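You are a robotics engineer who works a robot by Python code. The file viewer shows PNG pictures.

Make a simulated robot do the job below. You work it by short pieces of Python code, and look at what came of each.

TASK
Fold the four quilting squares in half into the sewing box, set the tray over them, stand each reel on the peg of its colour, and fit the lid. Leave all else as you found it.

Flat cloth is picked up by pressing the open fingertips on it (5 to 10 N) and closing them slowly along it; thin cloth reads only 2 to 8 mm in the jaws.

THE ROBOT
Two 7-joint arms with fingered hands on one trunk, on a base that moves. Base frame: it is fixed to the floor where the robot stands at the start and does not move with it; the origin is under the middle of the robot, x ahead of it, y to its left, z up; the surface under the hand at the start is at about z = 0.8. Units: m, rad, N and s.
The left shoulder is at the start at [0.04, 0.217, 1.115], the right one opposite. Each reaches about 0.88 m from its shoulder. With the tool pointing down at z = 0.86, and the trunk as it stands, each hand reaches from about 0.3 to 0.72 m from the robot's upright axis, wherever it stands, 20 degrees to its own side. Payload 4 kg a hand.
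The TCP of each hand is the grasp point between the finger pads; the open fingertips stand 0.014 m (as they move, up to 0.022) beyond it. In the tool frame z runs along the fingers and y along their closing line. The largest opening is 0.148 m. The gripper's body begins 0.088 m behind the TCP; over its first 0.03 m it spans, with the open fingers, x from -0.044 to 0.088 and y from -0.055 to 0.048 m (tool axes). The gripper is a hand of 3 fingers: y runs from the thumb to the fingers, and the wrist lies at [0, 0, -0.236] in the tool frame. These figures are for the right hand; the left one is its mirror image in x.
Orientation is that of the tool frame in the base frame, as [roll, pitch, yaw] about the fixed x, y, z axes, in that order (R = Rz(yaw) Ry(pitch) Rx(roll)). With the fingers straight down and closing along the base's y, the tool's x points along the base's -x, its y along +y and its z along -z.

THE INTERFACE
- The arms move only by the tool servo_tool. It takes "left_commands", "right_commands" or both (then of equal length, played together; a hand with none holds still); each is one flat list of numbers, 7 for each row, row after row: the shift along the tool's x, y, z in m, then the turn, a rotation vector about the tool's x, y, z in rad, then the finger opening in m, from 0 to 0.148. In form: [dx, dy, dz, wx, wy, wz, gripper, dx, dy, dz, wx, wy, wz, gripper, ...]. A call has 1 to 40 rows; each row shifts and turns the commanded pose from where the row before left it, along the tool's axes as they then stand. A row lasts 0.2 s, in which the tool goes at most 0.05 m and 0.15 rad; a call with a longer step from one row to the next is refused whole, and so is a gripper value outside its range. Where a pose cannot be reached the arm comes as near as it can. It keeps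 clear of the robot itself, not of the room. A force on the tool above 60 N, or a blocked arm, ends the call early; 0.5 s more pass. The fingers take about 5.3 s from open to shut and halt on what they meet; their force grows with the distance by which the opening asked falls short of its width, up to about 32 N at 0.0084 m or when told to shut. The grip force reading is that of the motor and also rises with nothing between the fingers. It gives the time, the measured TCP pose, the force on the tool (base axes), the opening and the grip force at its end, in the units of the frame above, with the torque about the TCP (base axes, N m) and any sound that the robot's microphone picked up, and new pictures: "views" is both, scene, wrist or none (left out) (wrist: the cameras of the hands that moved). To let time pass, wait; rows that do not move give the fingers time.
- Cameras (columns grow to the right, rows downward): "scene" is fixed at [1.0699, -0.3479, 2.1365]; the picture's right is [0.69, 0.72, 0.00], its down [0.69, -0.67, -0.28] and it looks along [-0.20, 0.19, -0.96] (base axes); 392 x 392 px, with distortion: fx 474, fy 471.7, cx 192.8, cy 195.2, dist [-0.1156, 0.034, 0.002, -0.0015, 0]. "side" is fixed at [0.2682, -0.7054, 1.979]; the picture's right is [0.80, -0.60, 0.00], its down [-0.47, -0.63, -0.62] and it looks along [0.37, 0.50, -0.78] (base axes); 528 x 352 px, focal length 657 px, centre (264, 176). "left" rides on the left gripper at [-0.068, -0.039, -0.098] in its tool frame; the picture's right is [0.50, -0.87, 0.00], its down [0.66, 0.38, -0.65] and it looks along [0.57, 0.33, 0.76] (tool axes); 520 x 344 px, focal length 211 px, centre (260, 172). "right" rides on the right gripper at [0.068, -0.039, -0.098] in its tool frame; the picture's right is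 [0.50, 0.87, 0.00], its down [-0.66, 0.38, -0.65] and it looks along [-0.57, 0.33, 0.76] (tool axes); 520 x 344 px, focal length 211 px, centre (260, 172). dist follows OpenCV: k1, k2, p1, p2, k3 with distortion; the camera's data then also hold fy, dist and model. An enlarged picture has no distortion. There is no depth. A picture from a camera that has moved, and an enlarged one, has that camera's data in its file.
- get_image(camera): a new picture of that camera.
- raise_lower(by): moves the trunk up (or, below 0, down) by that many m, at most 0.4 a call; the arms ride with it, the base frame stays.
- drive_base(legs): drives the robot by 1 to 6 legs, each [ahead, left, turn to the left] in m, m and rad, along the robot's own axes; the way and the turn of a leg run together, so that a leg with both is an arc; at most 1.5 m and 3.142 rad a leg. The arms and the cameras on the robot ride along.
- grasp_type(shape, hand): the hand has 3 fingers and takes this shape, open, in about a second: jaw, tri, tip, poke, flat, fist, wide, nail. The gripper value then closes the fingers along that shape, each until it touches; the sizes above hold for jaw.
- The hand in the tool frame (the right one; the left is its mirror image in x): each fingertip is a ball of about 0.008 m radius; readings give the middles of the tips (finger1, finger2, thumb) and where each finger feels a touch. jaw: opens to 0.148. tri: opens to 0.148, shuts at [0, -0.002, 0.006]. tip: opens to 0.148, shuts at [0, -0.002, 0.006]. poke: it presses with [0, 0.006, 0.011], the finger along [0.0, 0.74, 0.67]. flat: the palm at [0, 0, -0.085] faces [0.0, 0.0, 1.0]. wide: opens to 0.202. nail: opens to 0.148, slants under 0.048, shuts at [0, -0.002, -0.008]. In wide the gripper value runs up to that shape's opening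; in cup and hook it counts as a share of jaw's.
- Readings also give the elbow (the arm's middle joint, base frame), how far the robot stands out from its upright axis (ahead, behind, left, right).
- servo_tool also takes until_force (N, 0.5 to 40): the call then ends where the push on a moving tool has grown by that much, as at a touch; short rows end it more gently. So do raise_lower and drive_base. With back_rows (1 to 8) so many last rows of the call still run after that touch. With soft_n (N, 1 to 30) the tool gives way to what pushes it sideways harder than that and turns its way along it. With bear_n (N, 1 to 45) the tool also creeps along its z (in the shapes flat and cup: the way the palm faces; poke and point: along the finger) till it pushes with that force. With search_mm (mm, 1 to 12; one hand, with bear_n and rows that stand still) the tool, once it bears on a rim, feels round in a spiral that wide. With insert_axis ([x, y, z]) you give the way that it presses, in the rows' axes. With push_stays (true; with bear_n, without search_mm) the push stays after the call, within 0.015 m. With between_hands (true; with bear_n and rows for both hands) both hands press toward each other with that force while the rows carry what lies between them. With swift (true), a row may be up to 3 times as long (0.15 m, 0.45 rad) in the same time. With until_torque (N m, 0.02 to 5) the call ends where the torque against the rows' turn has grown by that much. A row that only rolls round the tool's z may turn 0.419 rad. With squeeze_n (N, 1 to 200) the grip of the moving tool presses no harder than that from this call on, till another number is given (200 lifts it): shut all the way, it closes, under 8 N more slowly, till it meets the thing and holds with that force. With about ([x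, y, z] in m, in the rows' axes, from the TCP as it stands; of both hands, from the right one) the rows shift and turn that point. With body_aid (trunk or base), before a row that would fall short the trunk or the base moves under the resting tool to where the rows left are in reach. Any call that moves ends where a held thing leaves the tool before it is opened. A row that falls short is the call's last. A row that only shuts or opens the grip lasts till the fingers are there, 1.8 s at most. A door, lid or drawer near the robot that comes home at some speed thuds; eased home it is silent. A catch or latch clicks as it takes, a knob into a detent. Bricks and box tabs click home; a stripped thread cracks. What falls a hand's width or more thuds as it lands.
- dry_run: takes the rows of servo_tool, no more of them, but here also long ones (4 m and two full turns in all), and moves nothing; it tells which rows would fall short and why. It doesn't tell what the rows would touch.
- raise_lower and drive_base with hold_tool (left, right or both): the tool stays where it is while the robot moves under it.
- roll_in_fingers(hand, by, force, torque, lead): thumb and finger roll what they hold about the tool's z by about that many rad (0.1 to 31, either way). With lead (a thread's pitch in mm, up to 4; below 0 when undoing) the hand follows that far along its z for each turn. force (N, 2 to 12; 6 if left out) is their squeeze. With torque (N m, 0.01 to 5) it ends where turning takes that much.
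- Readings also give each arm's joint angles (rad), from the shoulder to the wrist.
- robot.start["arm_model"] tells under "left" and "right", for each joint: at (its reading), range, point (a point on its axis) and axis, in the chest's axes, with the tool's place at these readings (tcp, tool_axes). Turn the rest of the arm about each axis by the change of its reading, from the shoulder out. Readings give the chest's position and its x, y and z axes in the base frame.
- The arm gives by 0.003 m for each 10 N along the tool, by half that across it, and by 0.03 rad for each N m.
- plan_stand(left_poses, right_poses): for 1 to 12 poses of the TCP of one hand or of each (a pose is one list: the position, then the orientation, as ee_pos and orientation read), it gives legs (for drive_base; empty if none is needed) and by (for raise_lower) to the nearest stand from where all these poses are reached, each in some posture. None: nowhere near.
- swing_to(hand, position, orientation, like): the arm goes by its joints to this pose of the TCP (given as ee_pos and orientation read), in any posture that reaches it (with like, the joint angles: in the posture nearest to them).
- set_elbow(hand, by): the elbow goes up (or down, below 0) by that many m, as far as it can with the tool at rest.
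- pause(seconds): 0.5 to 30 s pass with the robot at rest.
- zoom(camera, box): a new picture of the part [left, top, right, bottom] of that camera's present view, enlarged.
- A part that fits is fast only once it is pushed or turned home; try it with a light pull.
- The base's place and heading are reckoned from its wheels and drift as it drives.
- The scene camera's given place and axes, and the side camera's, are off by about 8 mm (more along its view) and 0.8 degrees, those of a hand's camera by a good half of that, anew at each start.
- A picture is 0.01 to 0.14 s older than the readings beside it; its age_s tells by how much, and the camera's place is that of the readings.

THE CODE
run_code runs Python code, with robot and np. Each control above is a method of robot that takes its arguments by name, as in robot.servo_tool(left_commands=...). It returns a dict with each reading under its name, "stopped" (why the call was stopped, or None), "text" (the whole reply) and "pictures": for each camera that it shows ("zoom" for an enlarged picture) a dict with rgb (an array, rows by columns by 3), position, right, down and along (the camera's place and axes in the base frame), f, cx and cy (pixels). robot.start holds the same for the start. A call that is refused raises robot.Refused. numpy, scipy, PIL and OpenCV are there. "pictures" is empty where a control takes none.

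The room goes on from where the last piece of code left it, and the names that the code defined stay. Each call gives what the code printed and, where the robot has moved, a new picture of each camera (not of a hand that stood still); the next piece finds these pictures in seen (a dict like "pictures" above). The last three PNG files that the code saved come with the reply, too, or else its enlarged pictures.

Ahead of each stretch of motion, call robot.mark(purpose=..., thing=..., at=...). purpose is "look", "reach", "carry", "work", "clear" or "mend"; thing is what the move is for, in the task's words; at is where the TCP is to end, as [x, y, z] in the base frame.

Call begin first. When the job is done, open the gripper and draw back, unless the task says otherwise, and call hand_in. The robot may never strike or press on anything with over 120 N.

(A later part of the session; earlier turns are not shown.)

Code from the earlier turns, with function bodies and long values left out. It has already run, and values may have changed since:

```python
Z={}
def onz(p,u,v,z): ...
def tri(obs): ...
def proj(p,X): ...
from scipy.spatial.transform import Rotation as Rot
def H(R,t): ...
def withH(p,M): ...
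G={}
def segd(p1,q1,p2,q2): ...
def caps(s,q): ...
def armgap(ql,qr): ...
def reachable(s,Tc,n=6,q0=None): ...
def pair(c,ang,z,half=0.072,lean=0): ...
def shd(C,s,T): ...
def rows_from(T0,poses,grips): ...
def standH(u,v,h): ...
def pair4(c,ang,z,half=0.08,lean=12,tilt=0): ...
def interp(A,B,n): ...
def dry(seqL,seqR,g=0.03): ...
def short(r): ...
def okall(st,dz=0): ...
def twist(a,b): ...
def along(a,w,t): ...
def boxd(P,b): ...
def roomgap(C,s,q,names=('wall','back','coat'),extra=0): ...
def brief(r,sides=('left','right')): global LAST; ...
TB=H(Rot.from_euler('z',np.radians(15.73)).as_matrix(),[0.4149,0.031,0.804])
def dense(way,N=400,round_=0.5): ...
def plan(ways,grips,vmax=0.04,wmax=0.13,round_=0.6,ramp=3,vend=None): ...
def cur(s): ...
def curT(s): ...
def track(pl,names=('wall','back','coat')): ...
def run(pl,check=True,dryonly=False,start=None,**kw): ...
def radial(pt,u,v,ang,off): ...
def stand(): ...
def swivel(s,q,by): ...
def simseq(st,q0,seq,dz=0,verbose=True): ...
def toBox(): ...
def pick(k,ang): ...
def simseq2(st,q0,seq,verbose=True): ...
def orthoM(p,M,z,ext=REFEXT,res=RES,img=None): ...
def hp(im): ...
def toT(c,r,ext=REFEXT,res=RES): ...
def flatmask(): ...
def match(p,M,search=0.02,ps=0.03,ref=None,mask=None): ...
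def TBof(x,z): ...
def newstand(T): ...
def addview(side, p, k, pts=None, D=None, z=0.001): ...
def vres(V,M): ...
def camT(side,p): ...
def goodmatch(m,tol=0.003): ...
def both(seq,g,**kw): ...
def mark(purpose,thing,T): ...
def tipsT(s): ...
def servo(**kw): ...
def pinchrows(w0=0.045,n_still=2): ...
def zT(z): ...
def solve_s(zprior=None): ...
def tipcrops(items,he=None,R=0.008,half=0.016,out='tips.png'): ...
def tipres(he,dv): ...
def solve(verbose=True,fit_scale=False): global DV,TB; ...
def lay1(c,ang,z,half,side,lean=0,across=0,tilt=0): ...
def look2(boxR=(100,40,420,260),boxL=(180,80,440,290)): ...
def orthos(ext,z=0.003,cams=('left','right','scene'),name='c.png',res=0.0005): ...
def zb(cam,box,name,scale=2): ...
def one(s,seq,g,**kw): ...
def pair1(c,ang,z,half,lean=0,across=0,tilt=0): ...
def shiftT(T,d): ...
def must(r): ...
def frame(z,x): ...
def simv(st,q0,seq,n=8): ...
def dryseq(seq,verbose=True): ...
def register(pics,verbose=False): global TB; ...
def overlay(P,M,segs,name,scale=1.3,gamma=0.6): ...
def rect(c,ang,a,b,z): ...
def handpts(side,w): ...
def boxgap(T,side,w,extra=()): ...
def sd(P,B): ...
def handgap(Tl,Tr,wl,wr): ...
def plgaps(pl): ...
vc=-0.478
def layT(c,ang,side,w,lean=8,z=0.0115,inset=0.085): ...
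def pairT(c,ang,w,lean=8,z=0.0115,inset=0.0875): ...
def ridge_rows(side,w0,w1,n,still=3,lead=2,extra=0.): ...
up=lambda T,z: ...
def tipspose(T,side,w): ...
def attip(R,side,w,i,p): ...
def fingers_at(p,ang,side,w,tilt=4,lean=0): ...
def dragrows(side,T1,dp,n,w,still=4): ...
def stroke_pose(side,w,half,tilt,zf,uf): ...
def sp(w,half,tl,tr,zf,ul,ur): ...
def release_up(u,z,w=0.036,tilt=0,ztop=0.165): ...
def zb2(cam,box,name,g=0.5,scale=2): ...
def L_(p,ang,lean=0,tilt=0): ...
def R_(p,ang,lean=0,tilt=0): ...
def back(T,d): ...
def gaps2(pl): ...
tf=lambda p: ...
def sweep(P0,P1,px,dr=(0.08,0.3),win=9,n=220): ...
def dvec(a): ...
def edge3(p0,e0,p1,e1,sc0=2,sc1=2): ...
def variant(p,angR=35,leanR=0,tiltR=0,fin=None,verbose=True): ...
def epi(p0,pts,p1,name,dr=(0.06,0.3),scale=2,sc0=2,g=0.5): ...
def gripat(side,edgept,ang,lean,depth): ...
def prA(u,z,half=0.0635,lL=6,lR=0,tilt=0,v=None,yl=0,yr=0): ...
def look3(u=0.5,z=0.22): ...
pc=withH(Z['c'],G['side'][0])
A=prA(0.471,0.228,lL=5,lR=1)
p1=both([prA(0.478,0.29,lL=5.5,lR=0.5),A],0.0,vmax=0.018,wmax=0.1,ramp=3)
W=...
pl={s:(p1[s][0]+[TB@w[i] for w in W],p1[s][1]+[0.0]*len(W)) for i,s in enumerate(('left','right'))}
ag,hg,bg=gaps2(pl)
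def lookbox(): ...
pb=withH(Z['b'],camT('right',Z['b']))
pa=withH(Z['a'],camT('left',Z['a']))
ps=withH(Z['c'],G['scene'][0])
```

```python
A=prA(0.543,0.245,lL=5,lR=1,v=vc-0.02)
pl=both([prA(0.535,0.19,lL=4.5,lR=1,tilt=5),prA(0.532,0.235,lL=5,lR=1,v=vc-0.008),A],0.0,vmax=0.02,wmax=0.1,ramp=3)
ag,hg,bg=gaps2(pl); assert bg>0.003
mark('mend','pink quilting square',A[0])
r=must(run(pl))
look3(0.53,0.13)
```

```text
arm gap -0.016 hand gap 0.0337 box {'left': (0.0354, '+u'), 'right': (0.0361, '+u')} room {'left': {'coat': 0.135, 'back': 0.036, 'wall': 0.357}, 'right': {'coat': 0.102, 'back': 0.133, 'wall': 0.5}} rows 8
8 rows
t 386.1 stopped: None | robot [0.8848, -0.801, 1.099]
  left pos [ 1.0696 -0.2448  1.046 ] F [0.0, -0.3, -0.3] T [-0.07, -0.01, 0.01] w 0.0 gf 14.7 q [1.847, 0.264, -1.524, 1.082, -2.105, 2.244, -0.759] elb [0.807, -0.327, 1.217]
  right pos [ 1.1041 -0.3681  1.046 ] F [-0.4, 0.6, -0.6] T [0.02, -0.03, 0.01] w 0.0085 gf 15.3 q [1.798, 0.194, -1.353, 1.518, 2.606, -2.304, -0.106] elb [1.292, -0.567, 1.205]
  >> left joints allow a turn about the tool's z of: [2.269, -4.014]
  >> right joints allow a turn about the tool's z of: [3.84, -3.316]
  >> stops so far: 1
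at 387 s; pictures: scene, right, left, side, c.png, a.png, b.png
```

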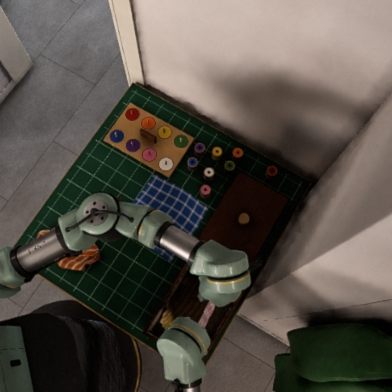

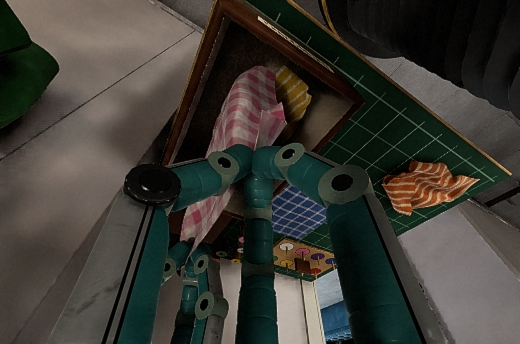

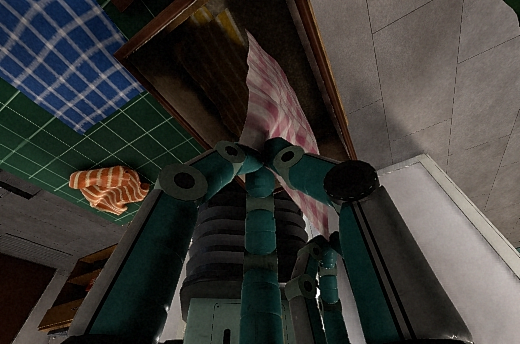

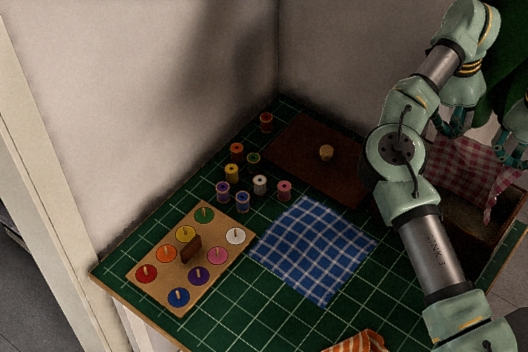

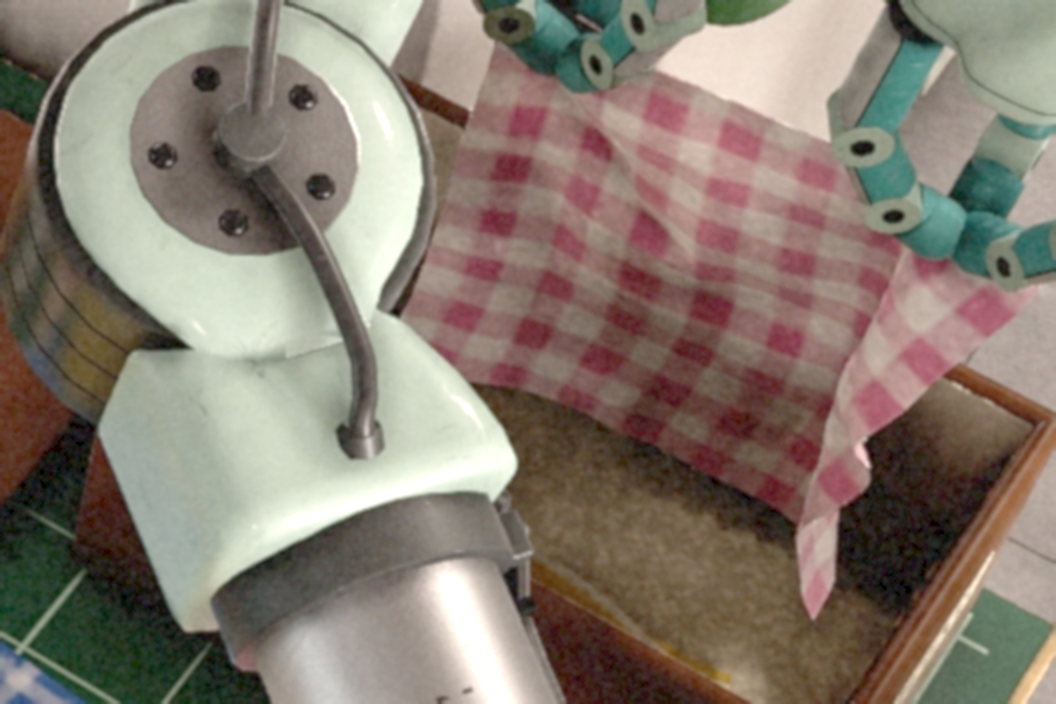

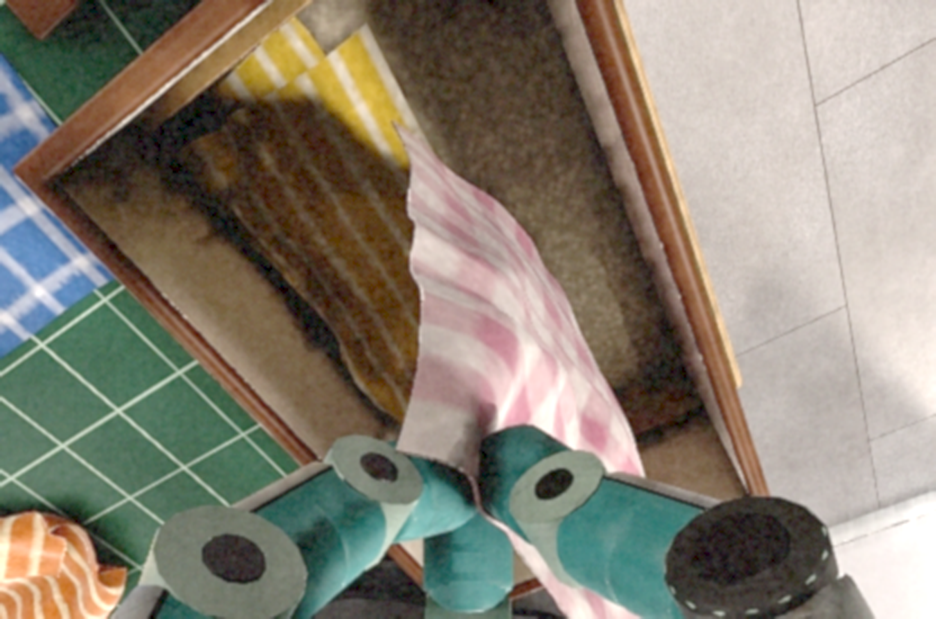

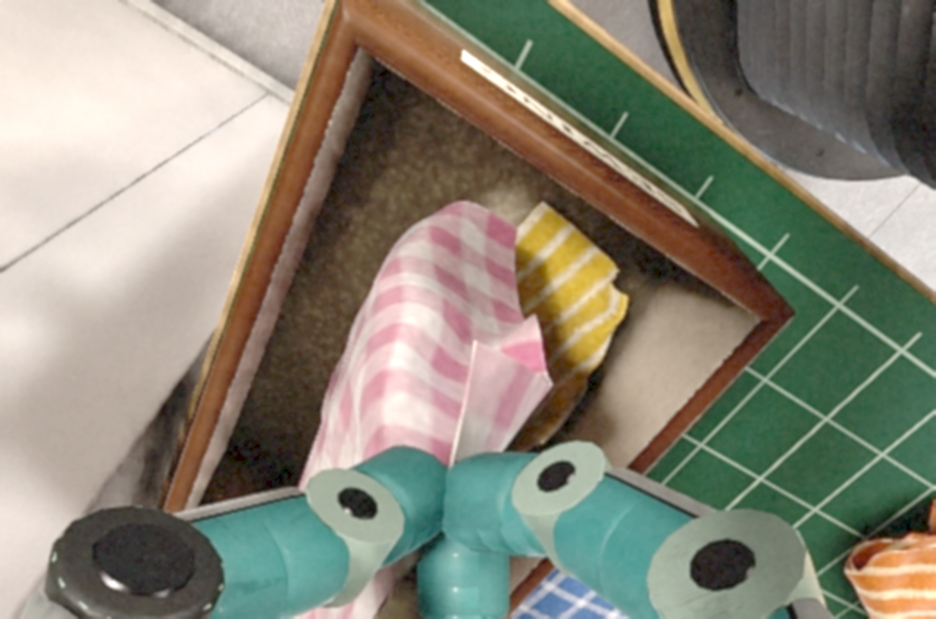

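```python
pb=withH(Z['b'],camT('right',Z['b'])); pa=withH(Z['a'],camT('left',Z['a'])); pc=withH(Z['c'],G['side'][0])
print('D',tri([(pb,517/1.8,226/1.8),(pc,814/2,620/2)]))
print('A',tri([(pb,474/1.8,341/1.8),(pc,1040/2,287/2)]))
print('kink',tri([(pb,535/1.8,316/1.8),(pc,870/2,480/2)]),tri([(pb,552/1.8,385/1.8),(pc,866/2,437/2)]))
EE=edge3(pb,[(517,226),(490,211),(468,201),(445,208),(415,226),(392,250),(372,285)],pc,[(814,620),(803,595),(797,555),(798,525),(780,510),(740,490),(680,462),(600,422),(530,394),(470,385)],sc0=1.8)
for z in (0.045,0.055): print('C',onz(pa,393/1.8,122/1.8,z))
print('B',tri([(pa,397/1.8,447/1.8),(pc,497/2,35/2)]))
```

```text
D (array([ 0.5283, -0.5718,  0.0623]), [0.0009, 0.0009])
A (array([ 0.5556, -0.5867,  0.2221]), [0.0006, 0.0006])
kink (array([ 0.5251, -0.5701,  0.1423]), [0.0002, 0.0002]) (array([ 0.5173, -0.5645,  0.1689]), [0.0003, 0.0003])
[517. 226.] [812. 615.] [ 0.5286 -0.5712  0.0635] 0.0001
[490. 211.] [808. 608.] [ 0.539  -0.568   0.0527] 0.0001
[468. 201.] [805. 599.] [ 0.5476 -0.5648  0.0446] 0.0001
[445. 208.] [799. 570.] [ 0.5548 -0.5585  0.0478] 0.0
[415. 226.] [794. 522.] [ 0.5631 -0.5494  0.0589] 0.0001
[392. 250.] [758. 499.] [ 0.5668 -0.5353  0.0557] 0.0001
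[372. 285.] [708. 475.] [ 0.5678 -0.5166  0.0531] 0.0001
C [ 0.5326 -0.4072  0.045 ]
C [ 0.5343 -0.4055  0.055 ]
B (array([ 0.5354, -0.4155,  0.2369]), [0.0027, 0.0027])
at 387 s; pictures: none, as the robot has not moved
```

```python
W=[prA(0.555,0.225,lL=5,lR=1,v=vc-0.02,tilt=4),prA(0.552,0.207,lL=5,lR=1,v=vc-0.02,tilt=4),prA(0.527,0.195,lL=5,lR=1,v=vc-0.012,tilt=5),prA(0.502,0.178,lL=4.5,lR=1,v=vc-0.002,tilt=5),prA(0.484,0.155,lL=4,lR=1,v=vc+0.002,tilt=5),prA(0.482,0.138,lL=4,lR=1,v=vc,tilt=3)]
pl=both(W,0.0,vmax=0.014,wmax=0.1,ramp=2)
ag,hg,bg=gaps2(pl); assert bg>0.003
mark('work','pink quilting square',W[-1][0])
r=must(run(pl))
lookbox()
```

```text
arm gap -0.014 hand gap 0.0347 box {'left': (0.0214, '-u'), 'right': (0.0218, '-u')} room {'left': {'coat': 0.136, 'back': 0.032, 'wall': 0.356}, 'right': {'coat': 0.102, 'back': 0.138, 'wall': 0.5}} rows 12
12 rows
t 390.3 stopped: None | robot [0.8848, -0.801, 1.099]
  left pos [ 1.0045 -0.2427  0.9386] F [0.4, -0.1, 0.7] T [-0.05, 0.06, 0.01] w 0.0 gf 14.9 q [1.602, 0.529, -1.428, 1.508, -2.192, 2.049, -0.522] elb [0.718, -0.299, 1.132]
  right pos [ 1.0392 -0.3648  0.9383] F [0.8, 0.3, 0.3] T [0.02, 0.15, 0.03] w 0.0085 gf 14.7 q [1.59, 0.063, -1.405, 1.613, 2.316, -2.192, -0.003] elb [1.255, -0.533, 1.13]
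  >> left joints allow a turn about the tool's z of: [2.618, -3.84]
  >> right joints allow a turn about the tool's z of: [4.014, -3.316]
  >> stops so far: 1
at 390 s; pictures: scene, right, left, side, a.png, b.png, c.png
```

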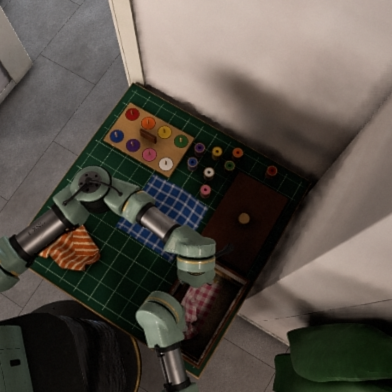

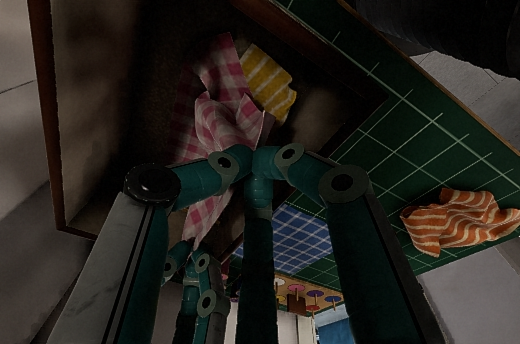

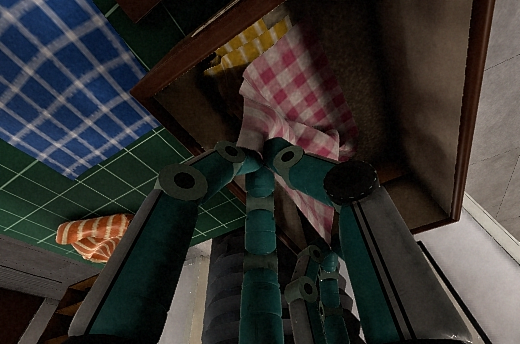

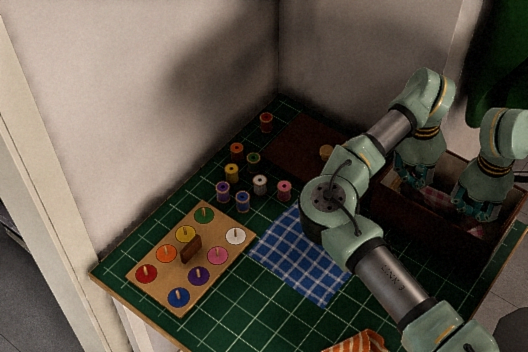

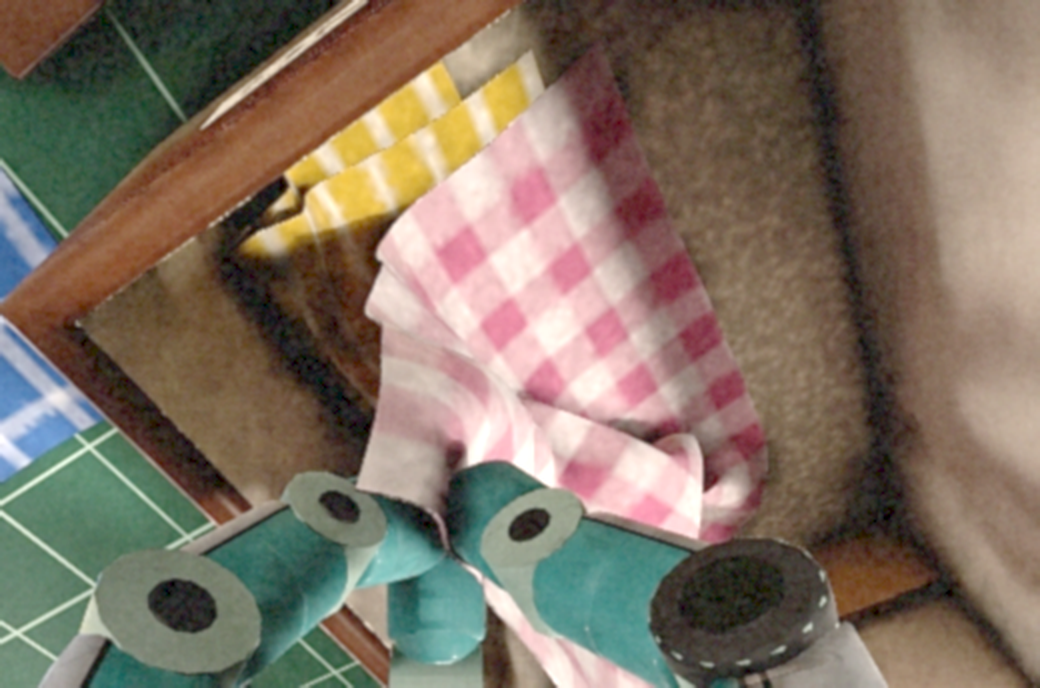

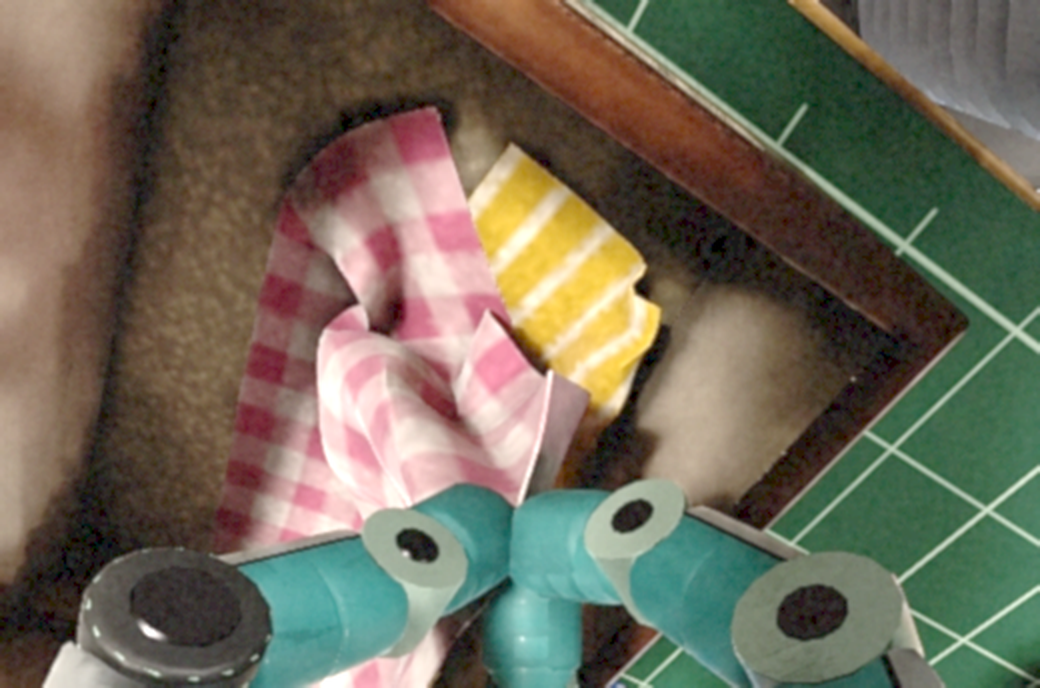

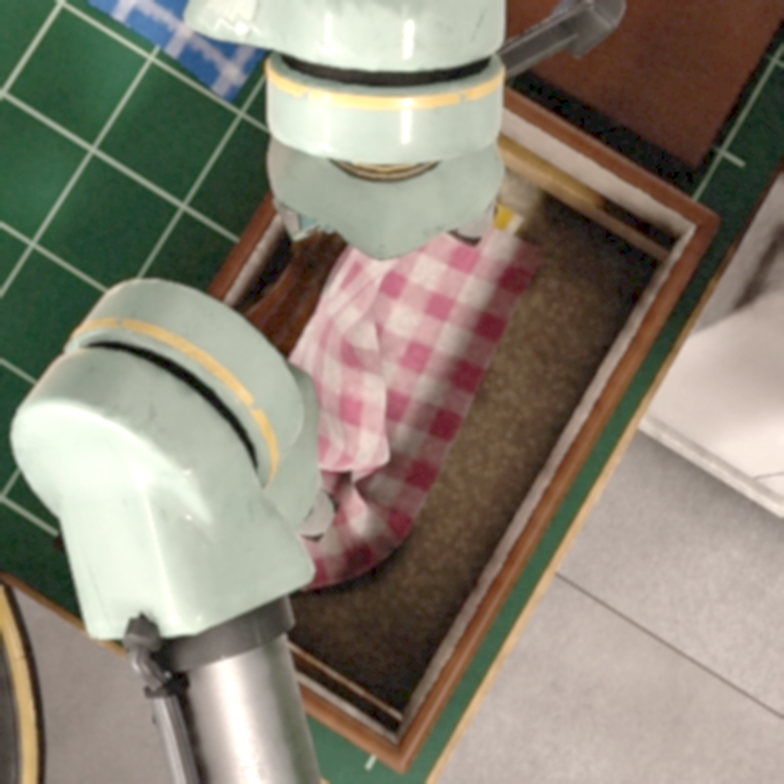

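```python
pb=withH(Z['b'],camT('right',Z['b'])); pa=withH(Z['a'],camT('left',Z['a'])); ps=withH(Z['c'],G['scene'][0])
print('C',tri([(pa,300,21),(ps,270,125)]))
print('D',onz(pb,219,53,0.018),'edge',[np.round(onz(pb,x/2,y/2,0.012),3) for x,y in ((350,132),(290,190),(255,320),(215,530))])
print('AD',[np.round(onz(pb,x/2,y/2,0.02),3) for x,y in ((465,190),(490,270),(510,320))])
print('bulge',tri([(pb,362/2,307/2),(pa,690/2,435/2)]),tri([(pb,362/2,307/2),(ps,385/2,462/2)]))
print('kink',[np.round(onz(pb,490/2,310/2,z),3) for z in (0.04,0.055,0.07)])
print('BC',[np.round(onz(pa,x/2,y/2,0.022),3) for x,y in ((500,140),(400,215),(378,255))])
zb2('right',[180,40,340,200],'e',g=0.45,scale=2); zb2('left',[220,80,380,190],'f',g=0.45,scale=2); zb2('side',[400,160,500,226],'d',g=0.45,scale=2)
```

```text
C (array([ 0.5518, -0.3878,  0.01  ]), [0.001, 0.001])
D [ 0.5348 -0.5723  0.018 ] edge [array([ 0.553, -0.554,  0.012]), array([ 0.563, -0.532,  0.012]), array([ 0.562, -0.49 ,  0.012]), array([ 0.553, -0.398,  0.012])]
AD [array([ 0.52 , -0.559,  0.02 ]), array([ 0.505, -0.544,  0.02 ]), array([ 0.493, -0.535,  0.02 ])]
bulge (array([ 0.5367, -0.5111,  0.0118]), [0.003, 0.003]) (array([ 0.5371, -0.5046, -0.0038]), [0.0022, 0.0022])
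kink [array([ 0.501, -0.542,  0.04 ]), array([ 0.502, -0.547,  0.055]), array([ 0.504, -0.553,  0.07 ])]
BC [array([ 0.521, -0.391,  0.022]), array([ 0.49 , -0.393,  0.022]), array([ 0.479, -0.398,  0.022])]
at 390 s; pictures: e.png, f.png, d.png
```

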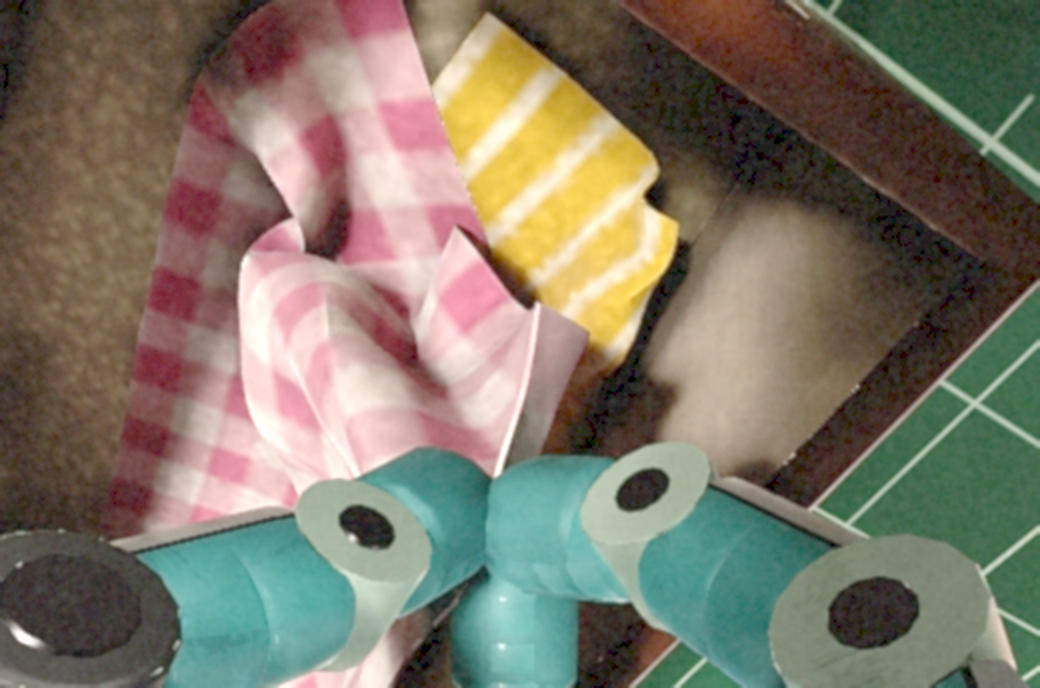

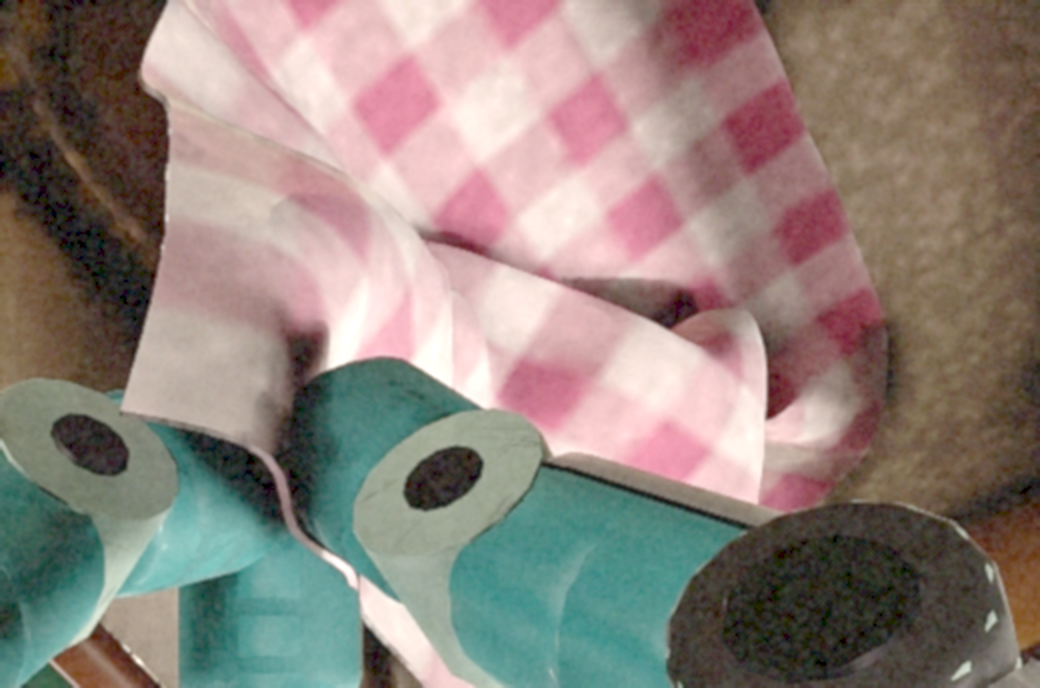

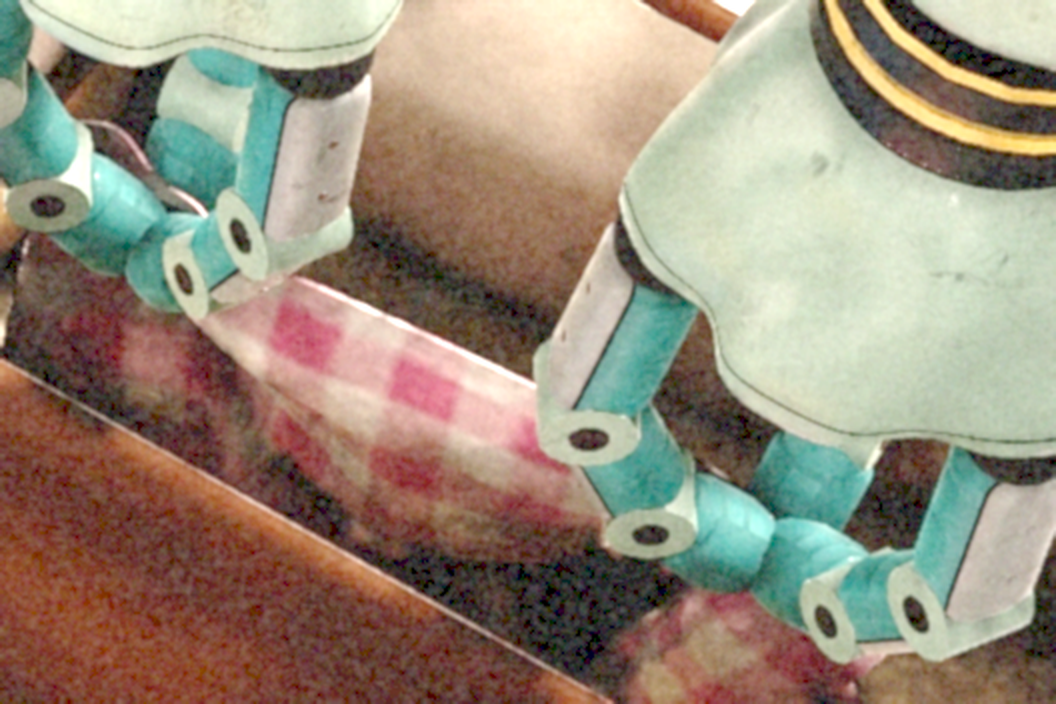

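```python
A=prA(0.535,0.245,lL=5,lR=1,v=vc)
pl=both([prA(0.505,0.185,lL=4.5,lR=1,tilt=3),A],0.0,vmax=0.022,wmax=0.1,ramp=3)
ag,hg,bg=gaps2(pl); assert bg>0.003
mark('mend','pink quilting square',A[0])
r=must(run(pl))
T=curT('right'); T1=H(T[:3,:3],T[:3,3]+[0,-0.006,0])
pl={'right':([cur('right')]*2+[TB@x for x in interp(T,T1,4)]+[TB@T1],[0.0]*7)}
r=run(pl,squeeze_n=2)
look3(0.53,0.13)
```

```text
arm gap -0.014 hand gap 0.0345 box {'left': (0.0269, '-u'), 'right': (0.0272, '-u')} room {'left': {'coat': 0.141, 'back': 0.044, 'wall': 0.356}, 'right': {'coat': 0.106, 'back': 0.124, 'wall': 0.501}} rows 8
8 rows
t 392.4 stopped: None | robot [0.8848, -0.801, 1.099]
  left pos [ 1.057  -0.2281  1.0453] F [0.3, 0.0, -0.5] T [-0.11, 0.03, 0.0] w 0.0 gf 15.1 q [1.855, 0.281, -1.559, 1.042, -2.093, 2.241, -0.82] elb [0.801, -0.326, 1.219]
  right pos [ 1.0921 -0.3506  1.0458] F [0.4, 0.8, -0.4] T [-0.05, 0.08, 0.01] w 0.0085 gf 15.3 q [1.794, 0.136, -1.356, 1.426, 2.59, -2.302, -0.143] elb [1.274, -0.556, 1.205]
  >> left joints allow a turn about the tool's z of: [2.094, -4.189]
  >> right joints allow a turn about the tool's z of: [3.84, -3.316]
  >> stops so far: 1
7 rows
t 394.0 stopped: None | robot [0.8848, -0.801, 1.099]
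  right pos [ 1.0937 -0.3563  1.0455] F [-0.8, 2.1, -0.6] T [-0.05, -0.03, 0.01] w 0.0058 gf 2.5 q [1.798, 0.152, -1.36, 1.457, 2.594, -2.293, -0.131] elb [1.279, -0.559, 1.206]
  >> right joints allow a turn about the tool's z of: [3.84, -3.316]
  >> stops so far: 1
at 395 s; pictures: scene, right, left, side, c.png, a.png, b.png
```

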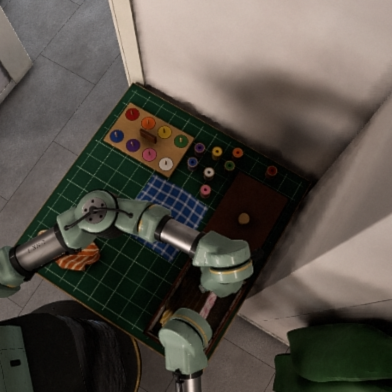

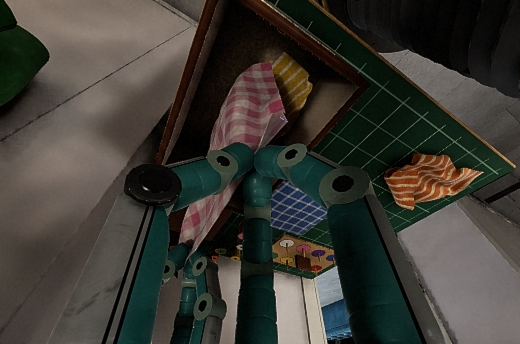

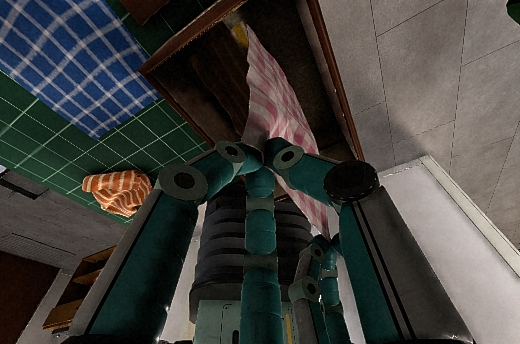

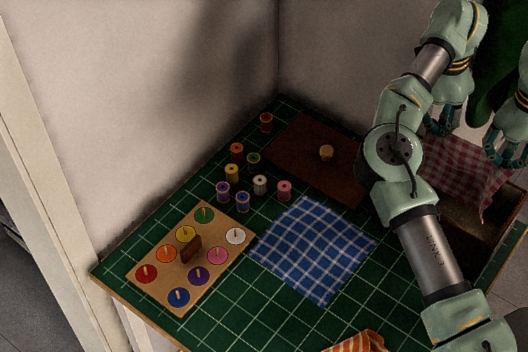

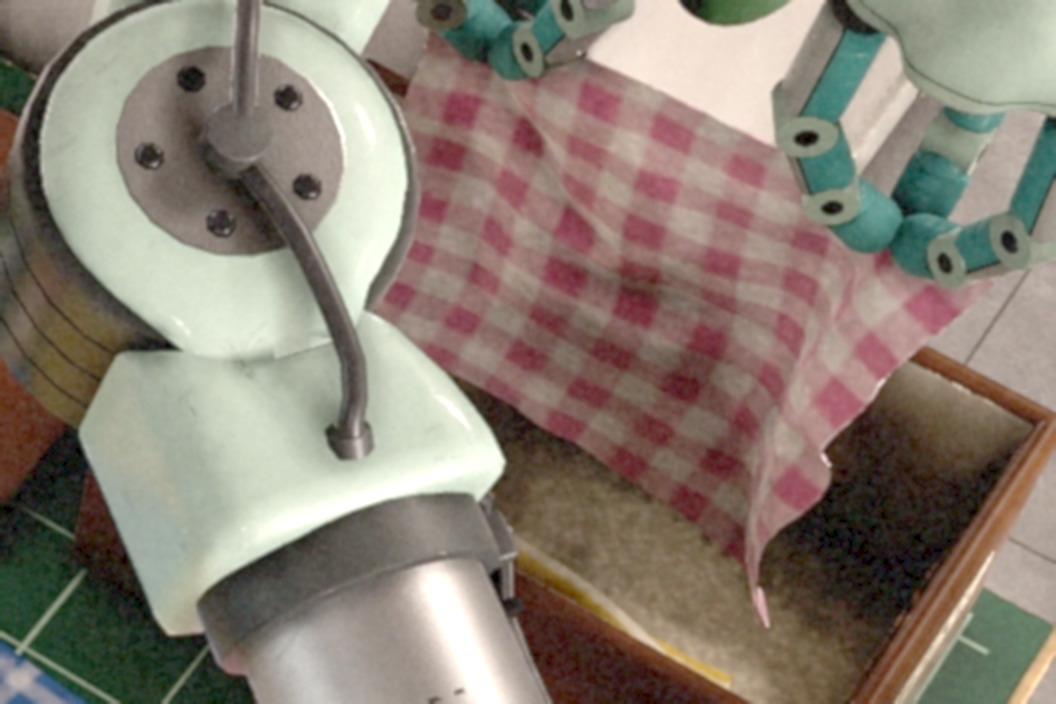

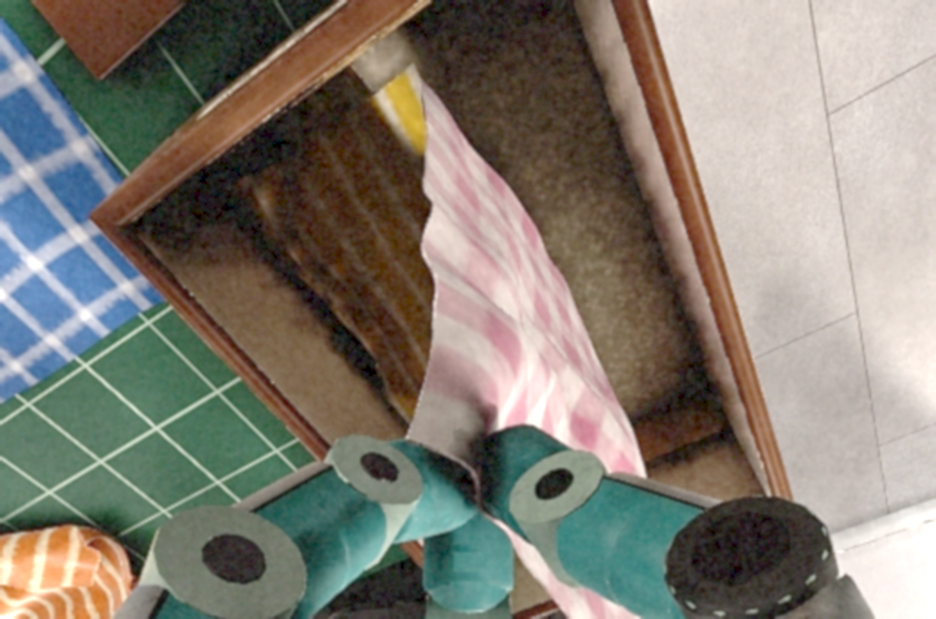

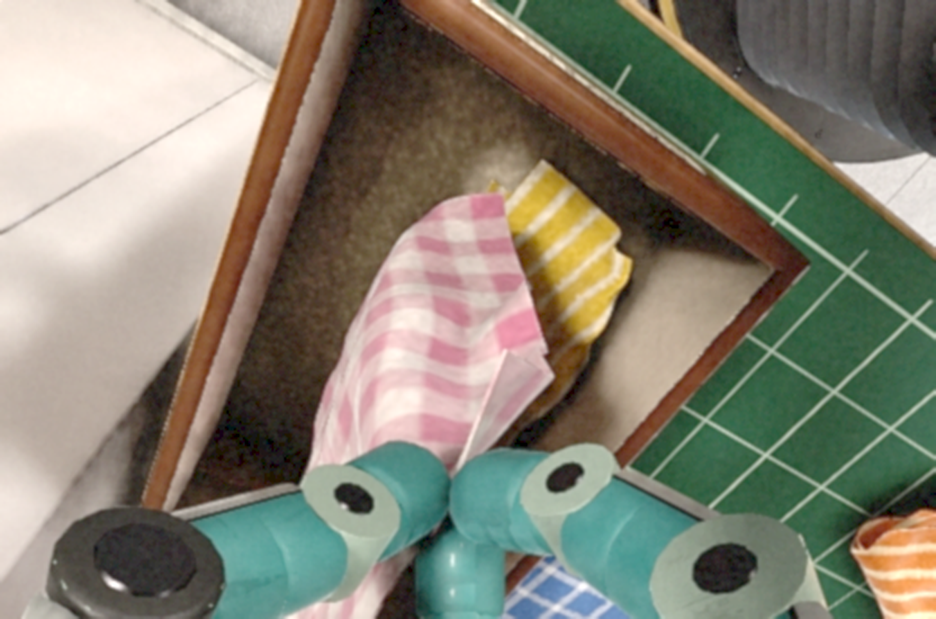

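```python
pb=withH(Z['b'],camT('right',Z['b'])); pa=withH(Z['a'],camT('left',Z['a'])); pc=withH(Z['c'],G['side'][0])
print('pinch',np.round(tipsT('right'),4),np.round(tipsT('left').mean(0),4))
print('D',tri([(pb,502/1.8,194/1.8),(pc,769/2,627/2)]))
print('A',tri([(pb,505/1.8,350/1.8),(pc,990/2,282/2)]))
EE=edge3(pb,[(530,362),(553,376),(546,350),(535,312),(520,265),(510,228)],pc,[(990,282),(930,340),(885,383),(850,418),(822,450),(830,470),(822,497),(775,535),(760,560),(765,600),(769,627)],sc0=1.8)
EE=edge3(pb,[(502,194),(470,194),(440,203),(410,225),(385,262),(365,300)],pc,[(769,627),(755,600),(745,560),(700,523),(640,485),(570,440),(500,400),(455,378)],sc0=1.8)
zb2('right',[215,110,305,190],'e',g=0.5,scale=2)
C=withH(robot.start['pictures']['side'],G['side'][0]); c=proj(C,[0.535,-0.545,0.235]); zb2('side',[min(c[0]-35,458),c[1]-23,min(c[0]+35,528),c[1]+23],'d',scale=2)
```

```text
pinch [[ 0.5314 -0.5538  0.2408]
 [ 0.5318 -0.5397  0.24  ]
 [ 0.5476 -0.5472  0.2406]] [ 0.5353 -0.416   0.2377]
D (array([ 0.5284, -0.5606,  0.0469]), [0.0001, 0.0001])
A (array([ 0.5436, -0.575 ,  0.2269]), [0.0001, 0.0001])
[530. 362.] [958. 313.] [ 0.5352 -0.5715  0.2174] 0.0
[553. 376.] [930. 340.] [ 0.5269 -0.5686  0.2106] 0.0
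[546. 350.] [841. 429.] [ 0.5165 -0.5571  0.1676] 0.0
[535. 312.] [828. 466.] [ 0.5189 -0.5579  0.1463] 0.0
[520. 265.] [761. 565.] [ 0.5166 -0.5518  0.0889] 0.0
[510. 228.] [764. 595.] [ 0.5227 -0.556   0.0681] 0.0001
[502. 194.] [769. 627.] [ 0.5284 -0.5606  0.0469] 0.0001
[470. 194.] [757. 604.] [ 0.5389 -0.5528  0.0409] 0.0001
[440. 203.] [748. 570.] [ 0.5482 -0.544   0.0428] 0.0001
[410. 225.] [717. 537.] [ 0.555  -0.5296  0.0419] 0.0
[385. 262.] [670. 504.] [ 0.5576 -0.5105  0.0421] 0.0002
[365. 300.] [620. 472.] [ 0.5584 -0.4909  0.0433] 0.0001
at 395 s; pictures: e.png, d.png
```

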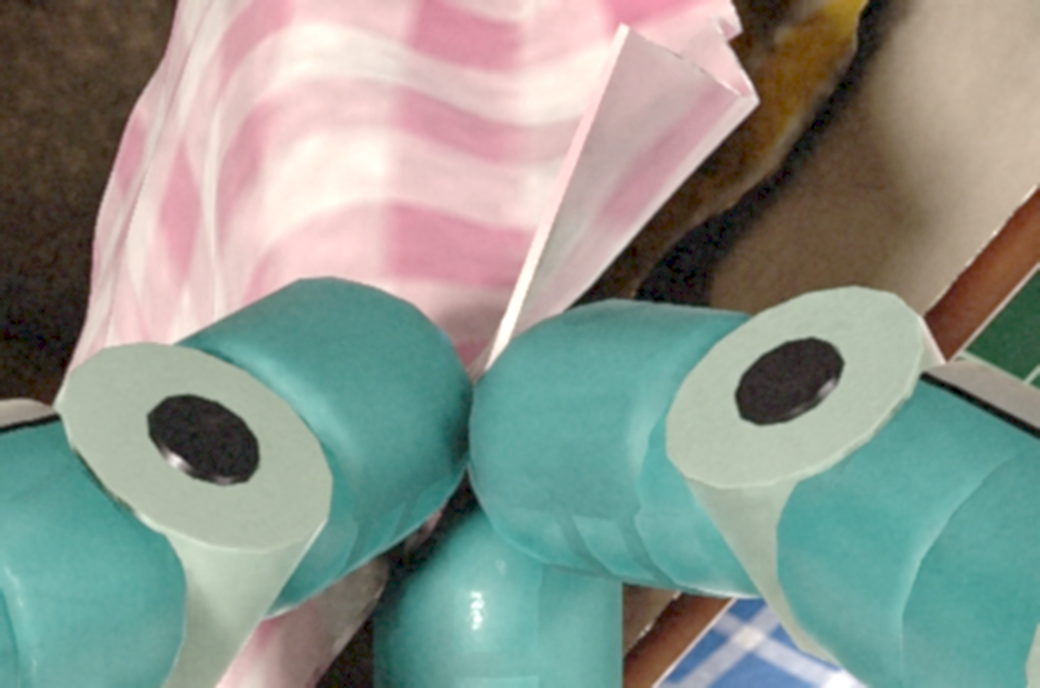

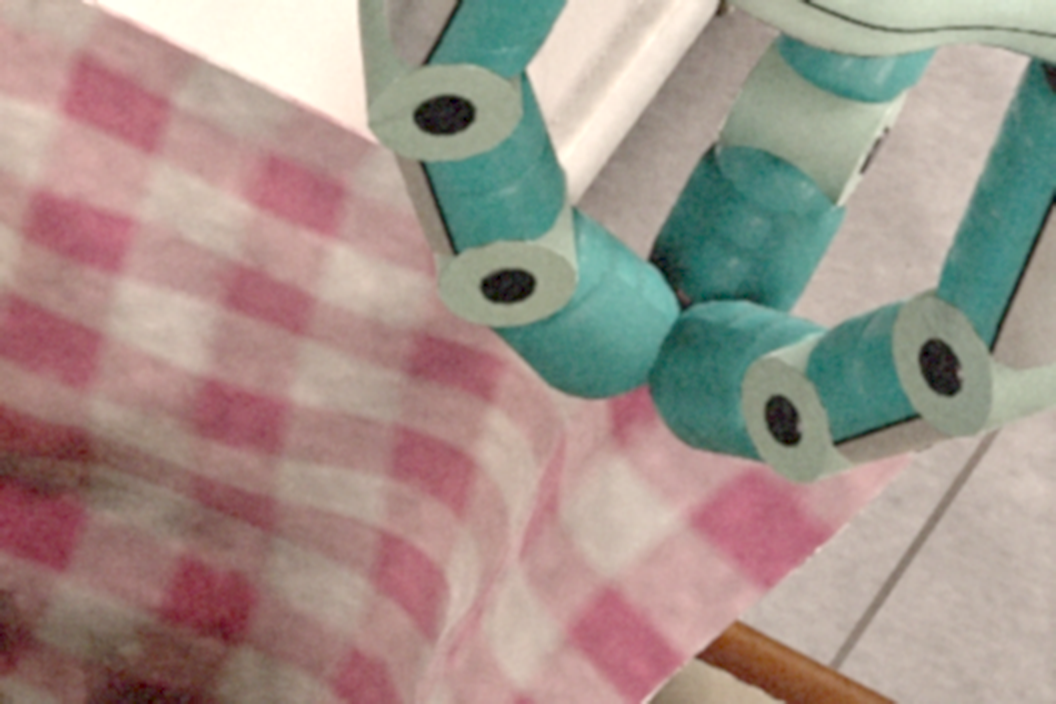

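```python
r=servo(right_commands=[0,0,0,0,0,0,0.0],squeeze_n=8)
def pinchpose(side,p,lean,tilt=0,yaw=0,ang=90):
    R=lay1((0,0),ang,0,0,side,lean,tilt=tilt)[:3,:3]@Rot.from_euler('z',-yaw,degrees=True).as_matrix()
    return H(R,np.array(p)-R@np.array([0,-0.002,0.005]))
def prB(u,z,lL,lR,tL=0,tR=0,half=0.0652,v=None,dz=0,yl=0,yr=0):
    v=vc-0.003 if v is None else v
    return (pinchpose('left',(u,v+half,z),lL,tL,yl),pinchpose('right',(u,v-half,z+dz),lR,tR,yr))
print([np.round(curT(s)@[0,-0.002,0.005,1],4) for s in ('left','right')])
P=prB(0.53,0.24,20,-14,8,8)
pl=both([P],0.0,vmax=0.02,wmax=0.08,ramp=2)
ag,hg,bg=gaps2(pl); print([round(np.linalg.norm((a@[0,-0.002,0.005,1]-b@[0,-0.002,0.005,1])),4) for a,b in zip(pl['left'][0],pl['right'][0])])
run(pl,dryonly=True)
```

```text
t 395.2 stopped: None | robot [0.8848, -0.801, 1.099]
  right pos [ 1.0937 -0.3561  1.0456] F [-0.2, 2.7, -0.4] T [-0.09, 0.08, 0.01] w 0.0058 gf 7.7 q [1.798, 0.152, -1.36, 1.456, 2.594, -2.293, -0.133] elb [1.279, -0.559, 1.206]
  >> right joints allow a turn about the tool's z of: [3.84, -3.316]
  >> stops so far: 1
[array([ 0.5378, -0.415 ,  0.2398,  1.    ]), array([ 0.5378, -0.5475,  0.2402,  1.    ])]
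arm gap 0.004 hand gap 0.0405 box {'left': (0.0512, 'back'), 'right': (0.1198, '-v')} room {'left': {'coat': 0.144, 'back': 0.045, 'wall': 0.299}, 'right': {'coat': 0.108, 'back': 0.115, 'wall': 0.455}} rows 5
[np.float64(0.1322), np.float64(0.1317), np.float64(0.1312), np.float64(0.1307), np.float64(0.1304)]
DRY 5 rows: every row is in reach
at 395 s; pictures: scene, side
```

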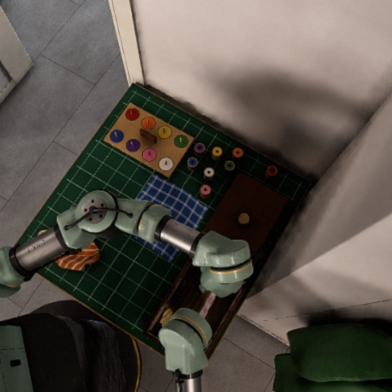

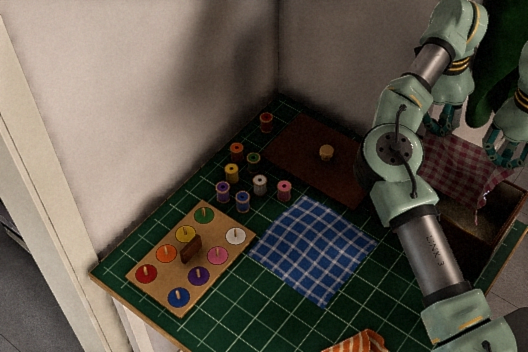

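```python
P0=prB(0.5375,0.24,5.5,0.5,half=0.0648); P=prB(0.53,0.24,20,-14,8,8,half=0.0648)
pl=both([P0,P],0.0,vmax=[0.003,0.003,0.02],wmax=0.07,ramp=1)
print([round(np.linalg.norm((a@[0,-0.002,0.005,1]-b@[0,-0.002,0.005,1])),4) for a,b in zip(pl['left'][0],pl['right'][0])])
mark('mend','pink quilting square',P[1])
r=must(run(pl))
look3(0.53,0.13)
```

```text
[np.float64(0.1297), np.float64(0.1296), np.float64(0.1296), np.float64(0.1296), np.float64(0.1296)]
5 rows
t 397.7 stopped: None | robot [0.8848, -0.801, 1.099]
  left pos [ 1.0485 -0.2311  1.0439] F [-0.3, -0.4, -0.3] T [0.04, -0.03, 0.04] w 0.0 gf 15.7 q [1.761, 0.384, -1.414, 1.018, -1.944, 2.199, -0.881] elb [0.768, -0.311, 1.188]
  right pos [ 1.0852 -0.3549  1.0434] F [0.6, 0.7, 0.4] T [-0.07, 0.09, -0.06] w 0.0048 gf 7.7 q [2.014, -0.059, -1.772, 1.182, 2.861, -2.281, -0.291] elb [1.199, -0.545, 1.267]
  >> left joints allow a turn about the tool's z of: [2.094, -4.189]
  >> right joints allow a turn about the tool's z of: [0.0, 0.0]
  >> stops so far: 1
at 399 s; pictures: scene, right, left, side, c.png, a.png, b.png
```

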